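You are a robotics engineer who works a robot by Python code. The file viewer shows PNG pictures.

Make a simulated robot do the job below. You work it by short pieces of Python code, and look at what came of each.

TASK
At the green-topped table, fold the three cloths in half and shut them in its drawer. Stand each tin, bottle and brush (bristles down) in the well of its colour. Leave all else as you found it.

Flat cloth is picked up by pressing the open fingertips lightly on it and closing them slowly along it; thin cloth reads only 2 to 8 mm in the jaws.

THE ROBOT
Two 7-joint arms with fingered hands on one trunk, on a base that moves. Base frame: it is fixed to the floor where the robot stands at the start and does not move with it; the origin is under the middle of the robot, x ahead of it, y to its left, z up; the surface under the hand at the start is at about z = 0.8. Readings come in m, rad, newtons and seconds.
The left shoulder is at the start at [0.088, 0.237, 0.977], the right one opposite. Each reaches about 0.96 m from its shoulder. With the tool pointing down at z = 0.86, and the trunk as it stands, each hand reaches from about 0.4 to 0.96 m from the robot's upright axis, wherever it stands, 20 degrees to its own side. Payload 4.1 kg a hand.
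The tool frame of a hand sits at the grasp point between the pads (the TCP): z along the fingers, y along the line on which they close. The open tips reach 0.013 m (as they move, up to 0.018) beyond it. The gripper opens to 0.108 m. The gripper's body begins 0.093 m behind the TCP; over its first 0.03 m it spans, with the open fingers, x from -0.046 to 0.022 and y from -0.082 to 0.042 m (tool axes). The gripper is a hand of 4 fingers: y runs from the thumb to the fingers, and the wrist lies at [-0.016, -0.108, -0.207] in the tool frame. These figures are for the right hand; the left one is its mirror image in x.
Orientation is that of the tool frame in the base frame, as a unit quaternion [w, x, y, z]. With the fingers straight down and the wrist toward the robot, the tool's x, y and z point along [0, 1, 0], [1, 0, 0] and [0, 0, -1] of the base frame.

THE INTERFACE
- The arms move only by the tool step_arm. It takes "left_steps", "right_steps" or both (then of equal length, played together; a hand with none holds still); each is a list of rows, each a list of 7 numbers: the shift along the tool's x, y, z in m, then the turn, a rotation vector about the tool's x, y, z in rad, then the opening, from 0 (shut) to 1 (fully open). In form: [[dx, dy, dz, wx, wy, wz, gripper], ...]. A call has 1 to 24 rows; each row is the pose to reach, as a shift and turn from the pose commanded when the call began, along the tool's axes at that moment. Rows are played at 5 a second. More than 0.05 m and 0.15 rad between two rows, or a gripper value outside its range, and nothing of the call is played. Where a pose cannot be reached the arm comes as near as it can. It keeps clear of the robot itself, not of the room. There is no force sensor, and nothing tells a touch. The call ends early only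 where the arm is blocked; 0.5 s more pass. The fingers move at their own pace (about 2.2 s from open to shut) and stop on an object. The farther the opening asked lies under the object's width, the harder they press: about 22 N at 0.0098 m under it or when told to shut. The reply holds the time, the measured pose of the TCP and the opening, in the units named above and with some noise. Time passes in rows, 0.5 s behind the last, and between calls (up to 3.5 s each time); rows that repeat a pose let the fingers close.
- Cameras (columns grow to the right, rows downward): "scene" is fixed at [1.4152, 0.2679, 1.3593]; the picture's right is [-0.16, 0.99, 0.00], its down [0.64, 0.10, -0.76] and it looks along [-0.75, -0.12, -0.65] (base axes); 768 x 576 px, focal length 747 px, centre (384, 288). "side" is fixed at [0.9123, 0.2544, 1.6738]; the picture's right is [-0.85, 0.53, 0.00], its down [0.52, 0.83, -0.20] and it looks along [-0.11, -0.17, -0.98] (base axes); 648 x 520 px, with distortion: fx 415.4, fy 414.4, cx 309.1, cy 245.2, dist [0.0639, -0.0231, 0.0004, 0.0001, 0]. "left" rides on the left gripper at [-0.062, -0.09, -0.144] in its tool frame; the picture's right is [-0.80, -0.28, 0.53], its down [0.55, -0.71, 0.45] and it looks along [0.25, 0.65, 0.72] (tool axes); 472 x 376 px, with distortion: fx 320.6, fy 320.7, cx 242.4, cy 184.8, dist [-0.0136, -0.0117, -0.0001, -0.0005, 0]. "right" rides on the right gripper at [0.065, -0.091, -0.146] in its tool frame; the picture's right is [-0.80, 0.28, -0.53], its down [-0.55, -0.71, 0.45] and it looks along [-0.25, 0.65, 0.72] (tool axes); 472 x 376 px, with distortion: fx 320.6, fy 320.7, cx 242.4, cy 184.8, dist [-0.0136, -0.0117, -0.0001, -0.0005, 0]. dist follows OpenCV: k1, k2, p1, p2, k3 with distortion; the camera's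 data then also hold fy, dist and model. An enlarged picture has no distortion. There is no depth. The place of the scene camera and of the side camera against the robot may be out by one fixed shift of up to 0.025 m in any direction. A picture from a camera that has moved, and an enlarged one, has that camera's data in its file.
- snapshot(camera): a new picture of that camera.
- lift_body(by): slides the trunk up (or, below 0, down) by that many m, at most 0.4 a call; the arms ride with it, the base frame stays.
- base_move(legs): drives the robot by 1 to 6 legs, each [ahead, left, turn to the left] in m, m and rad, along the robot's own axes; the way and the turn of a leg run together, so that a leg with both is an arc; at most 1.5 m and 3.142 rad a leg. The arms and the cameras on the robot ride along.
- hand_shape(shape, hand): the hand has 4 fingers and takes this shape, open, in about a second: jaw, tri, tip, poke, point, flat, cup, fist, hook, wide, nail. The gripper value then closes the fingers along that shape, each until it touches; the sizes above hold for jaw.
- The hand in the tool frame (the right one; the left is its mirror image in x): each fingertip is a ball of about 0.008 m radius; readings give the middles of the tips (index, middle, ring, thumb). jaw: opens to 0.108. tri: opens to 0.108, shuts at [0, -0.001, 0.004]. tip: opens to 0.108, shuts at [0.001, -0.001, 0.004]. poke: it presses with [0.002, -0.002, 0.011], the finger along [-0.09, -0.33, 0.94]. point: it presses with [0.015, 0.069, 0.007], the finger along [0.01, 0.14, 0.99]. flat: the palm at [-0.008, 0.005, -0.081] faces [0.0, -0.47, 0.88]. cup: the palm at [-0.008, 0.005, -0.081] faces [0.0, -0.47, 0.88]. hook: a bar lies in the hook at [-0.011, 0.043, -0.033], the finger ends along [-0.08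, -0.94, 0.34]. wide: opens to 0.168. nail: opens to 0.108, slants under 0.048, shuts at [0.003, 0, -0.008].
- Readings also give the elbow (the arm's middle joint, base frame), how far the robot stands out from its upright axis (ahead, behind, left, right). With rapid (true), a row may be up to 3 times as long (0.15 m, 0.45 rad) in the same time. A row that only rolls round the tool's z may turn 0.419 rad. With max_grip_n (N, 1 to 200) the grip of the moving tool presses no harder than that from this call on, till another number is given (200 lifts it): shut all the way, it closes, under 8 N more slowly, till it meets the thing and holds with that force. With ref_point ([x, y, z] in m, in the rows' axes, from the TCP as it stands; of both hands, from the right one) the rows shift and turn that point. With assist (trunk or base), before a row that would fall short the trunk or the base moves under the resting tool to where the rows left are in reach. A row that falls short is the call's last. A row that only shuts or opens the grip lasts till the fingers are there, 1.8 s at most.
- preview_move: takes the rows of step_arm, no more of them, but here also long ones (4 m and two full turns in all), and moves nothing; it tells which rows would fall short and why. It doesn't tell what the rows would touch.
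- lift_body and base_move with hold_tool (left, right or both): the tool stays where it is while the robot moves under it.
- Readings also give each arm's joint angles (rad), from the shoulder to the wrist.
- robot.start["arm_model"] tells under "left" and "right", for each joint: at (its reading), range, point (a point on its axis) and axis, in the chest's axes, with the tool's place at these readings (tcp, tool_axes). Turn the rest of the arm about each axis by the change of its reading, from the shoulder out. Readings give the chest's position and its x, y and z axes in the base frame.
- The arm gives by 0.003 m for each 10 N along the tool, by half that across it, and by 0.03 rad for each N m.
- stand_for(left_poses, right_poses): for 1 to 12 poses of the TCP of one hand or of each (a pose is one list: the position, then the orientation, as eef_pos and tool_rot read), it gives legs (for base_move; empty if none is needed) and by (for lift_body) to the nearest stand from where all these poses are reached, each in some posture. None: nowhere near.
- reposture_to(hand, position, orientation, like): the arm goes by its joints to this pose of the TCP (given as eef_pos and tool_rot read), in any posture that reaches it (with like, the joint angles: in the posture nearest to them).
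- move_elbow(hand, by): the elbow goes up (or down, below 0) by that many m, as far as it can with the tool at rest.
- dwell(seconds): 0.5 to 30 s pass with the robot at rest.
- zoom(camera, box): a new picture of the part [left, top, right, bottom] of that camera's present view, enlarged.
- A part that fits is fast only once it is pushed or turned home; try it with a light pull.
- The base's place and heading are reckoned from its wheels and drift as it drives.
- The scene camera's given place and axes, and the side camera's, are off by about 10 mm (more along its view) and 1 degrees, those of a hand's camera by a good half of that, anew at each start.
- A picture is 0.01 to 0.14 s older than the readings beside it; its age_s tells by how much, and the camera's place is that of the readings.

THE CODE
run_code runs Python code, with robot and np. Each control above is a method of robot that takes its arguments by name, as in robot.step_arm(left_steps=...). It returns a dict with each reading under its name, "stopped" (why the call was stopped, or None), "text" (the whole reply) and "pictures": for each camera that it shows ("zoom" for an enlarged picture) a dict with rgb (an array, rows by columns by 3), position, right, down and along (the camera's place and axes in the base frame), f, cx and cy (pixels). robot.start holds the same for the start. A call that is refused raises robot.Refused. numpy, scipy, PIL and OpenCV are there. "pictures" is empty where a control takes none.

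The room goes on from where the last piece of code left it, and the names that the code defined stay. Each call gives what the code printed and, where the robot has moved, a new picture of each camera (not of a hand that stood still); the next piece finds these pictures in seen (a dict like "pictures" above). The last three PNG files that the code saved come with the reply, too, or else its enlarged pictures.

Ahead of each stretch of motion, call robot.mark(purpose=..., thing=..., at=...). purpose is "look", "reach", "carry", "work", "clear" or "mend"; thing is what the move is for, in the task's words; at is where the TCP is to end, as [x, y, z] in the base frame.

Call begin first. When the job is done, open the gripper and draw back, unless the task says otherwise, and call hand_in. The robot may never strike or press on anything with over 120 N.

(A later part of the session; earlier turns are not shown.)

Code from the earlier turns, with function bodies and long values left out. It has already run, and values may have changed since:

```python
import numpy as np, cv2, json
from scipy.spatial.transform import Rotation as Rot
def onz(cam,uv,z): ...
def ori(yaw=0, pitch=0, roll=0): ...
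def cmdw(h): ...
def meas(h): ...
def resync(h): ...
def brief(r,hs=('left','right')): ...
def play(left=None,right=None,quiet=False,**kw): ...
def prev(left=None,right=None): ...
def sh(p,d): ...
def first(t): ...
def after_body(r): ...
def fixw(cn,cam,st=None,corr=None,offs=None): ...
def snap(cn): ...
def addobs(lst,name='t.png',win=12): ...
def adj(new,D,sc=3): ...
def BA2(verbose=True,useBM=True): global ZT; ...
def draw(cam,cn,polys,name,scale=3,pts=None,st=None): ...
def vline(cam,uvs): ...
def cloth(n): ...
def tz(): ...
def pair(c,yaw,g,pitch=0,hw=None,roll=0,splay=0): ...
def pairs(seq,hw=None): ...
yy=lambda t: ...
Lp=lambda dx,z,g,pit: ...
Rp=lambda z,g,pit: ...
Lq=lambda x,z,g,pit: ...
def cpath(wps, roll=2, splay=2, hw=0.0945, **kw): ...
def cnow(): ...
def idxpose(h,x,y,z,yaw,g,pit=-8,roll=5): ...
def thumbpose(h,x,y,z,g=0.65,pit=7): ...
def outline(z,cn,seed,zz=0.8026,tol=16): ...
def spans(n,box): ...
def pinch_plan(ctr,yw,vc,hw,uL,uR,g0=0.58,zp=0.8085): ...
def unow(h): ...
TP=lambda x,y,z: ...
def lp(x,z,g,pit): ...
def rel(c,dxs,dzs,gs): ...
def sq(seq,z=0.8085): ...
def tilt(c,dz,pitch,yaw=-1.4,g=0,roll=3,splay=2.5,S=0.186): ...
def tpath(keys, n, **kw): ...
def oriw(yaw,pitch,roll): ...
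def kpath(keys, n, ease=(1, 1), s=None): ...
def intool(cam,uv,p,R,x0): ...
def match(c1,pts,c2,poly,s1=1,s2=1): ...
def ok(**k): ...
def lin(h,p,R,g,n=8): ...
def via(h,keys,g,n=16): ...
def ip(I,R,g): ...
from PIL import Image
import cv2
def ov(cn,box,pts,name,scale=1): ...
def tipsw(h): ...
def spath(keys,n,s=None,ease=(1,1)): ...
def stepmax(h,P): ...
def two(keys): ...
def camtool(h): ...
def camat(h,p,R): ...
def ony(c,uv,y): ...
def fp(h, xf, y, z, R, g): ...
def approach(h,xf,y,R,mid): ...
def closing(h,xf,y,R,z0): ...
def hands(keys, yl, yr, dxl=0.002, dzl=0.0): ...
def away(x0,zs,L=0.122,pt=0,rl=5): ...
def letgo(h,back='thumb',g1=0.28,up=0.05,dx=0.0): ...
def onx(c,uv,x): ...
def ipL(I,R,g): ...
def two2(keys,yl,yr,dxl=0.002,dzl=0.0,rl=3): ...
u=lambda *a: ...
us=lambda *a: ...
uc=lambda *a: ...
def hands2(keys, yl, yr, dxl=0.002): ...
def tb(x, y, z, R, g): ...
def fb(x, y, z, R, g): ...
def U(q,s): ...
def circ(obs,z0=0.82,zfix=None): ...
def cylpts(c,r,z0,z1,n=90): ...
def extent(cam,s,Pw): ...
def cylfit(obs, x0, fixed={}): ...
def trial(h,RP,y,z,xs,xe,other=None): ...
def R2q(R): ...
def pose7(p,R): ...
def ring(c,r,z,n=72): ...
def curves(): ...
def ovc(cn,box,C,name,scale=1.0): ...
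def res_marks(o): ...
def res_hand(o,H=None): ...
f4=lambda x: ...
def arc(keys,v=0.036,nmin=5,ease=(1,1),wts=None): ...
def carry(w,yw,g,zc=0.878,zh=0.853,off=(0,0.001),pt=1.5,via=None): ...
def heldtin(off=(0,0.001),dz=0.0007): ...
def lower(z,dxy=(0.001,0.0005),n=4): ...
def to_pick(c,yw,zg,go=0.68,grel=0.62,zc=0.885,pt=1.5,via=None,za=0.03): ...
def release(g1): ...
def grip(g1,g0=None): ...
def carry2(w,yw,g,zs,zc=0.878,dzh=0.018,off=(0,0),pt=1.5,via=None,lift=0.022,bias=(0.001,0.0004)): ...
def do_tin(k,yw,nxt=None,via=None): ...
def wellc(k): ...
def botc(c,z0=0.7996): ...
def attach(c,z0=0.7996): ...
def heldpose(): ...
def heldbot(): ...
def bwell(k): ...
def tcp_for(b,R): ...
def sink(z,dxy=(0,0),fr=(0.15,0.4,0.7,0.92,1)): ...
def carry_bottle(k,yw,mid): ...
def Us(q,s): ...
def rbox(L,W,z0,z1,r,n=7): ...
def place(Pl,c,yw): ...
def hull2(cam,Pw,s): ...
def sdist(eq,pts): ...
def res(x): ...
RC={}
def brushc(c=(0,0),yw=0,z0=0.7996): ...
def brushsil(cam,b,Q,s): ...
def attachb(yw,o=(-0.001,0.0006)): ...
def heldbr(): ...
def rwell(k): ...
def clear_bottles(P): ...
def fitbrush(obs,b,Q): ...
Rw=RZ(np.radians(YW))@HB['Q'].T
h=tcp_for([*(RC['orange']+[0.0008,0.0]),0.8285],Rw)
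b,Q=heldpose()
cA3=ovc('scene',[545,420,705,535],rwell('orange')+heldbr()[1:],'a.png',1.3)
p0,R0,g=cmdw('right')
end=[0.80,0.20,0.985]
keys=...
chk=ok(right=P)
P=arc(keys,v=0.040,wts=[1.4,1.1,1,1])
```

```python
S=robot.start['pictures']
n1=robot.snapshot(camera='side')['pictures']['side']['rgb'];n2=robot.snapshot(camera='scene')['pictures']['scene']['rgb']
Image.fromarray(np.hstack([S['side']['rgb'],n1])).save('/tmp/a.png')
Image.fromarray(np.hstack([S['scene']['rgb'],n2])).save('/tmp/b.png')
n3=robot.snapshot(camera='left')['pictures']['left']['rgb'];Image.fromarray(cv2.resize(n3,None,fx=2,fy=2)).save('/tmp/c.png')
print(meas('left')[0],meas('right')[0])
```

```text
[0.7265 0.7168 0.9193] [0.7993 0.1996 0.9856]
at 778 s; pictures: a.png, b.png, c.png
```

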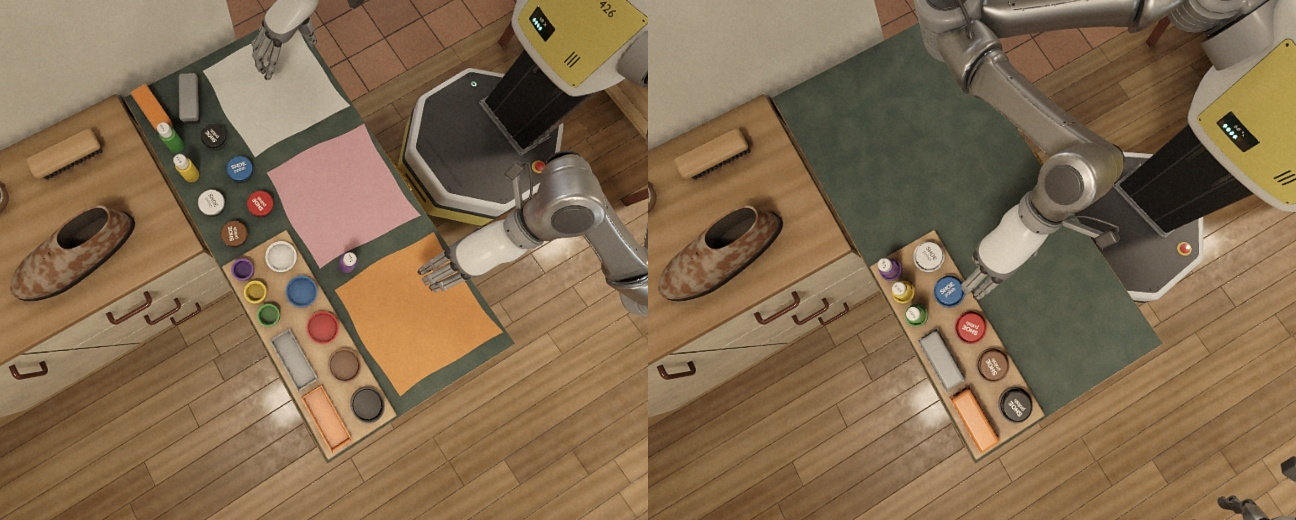

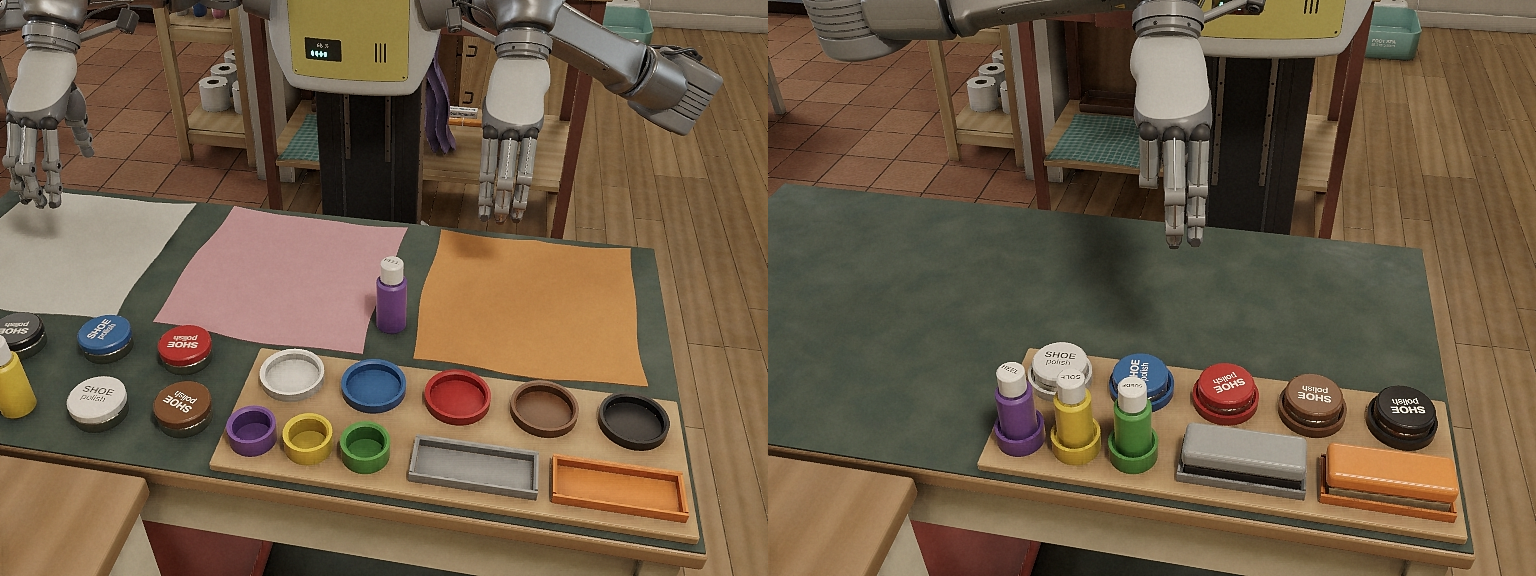

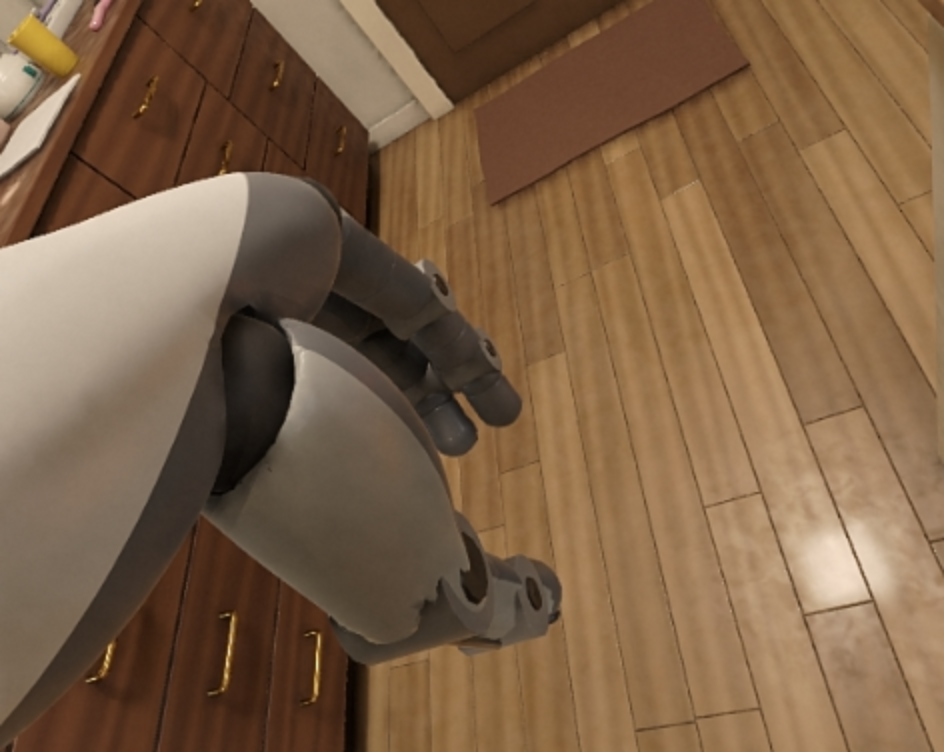

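Request:
hand_in()

```text
Handed in.
```

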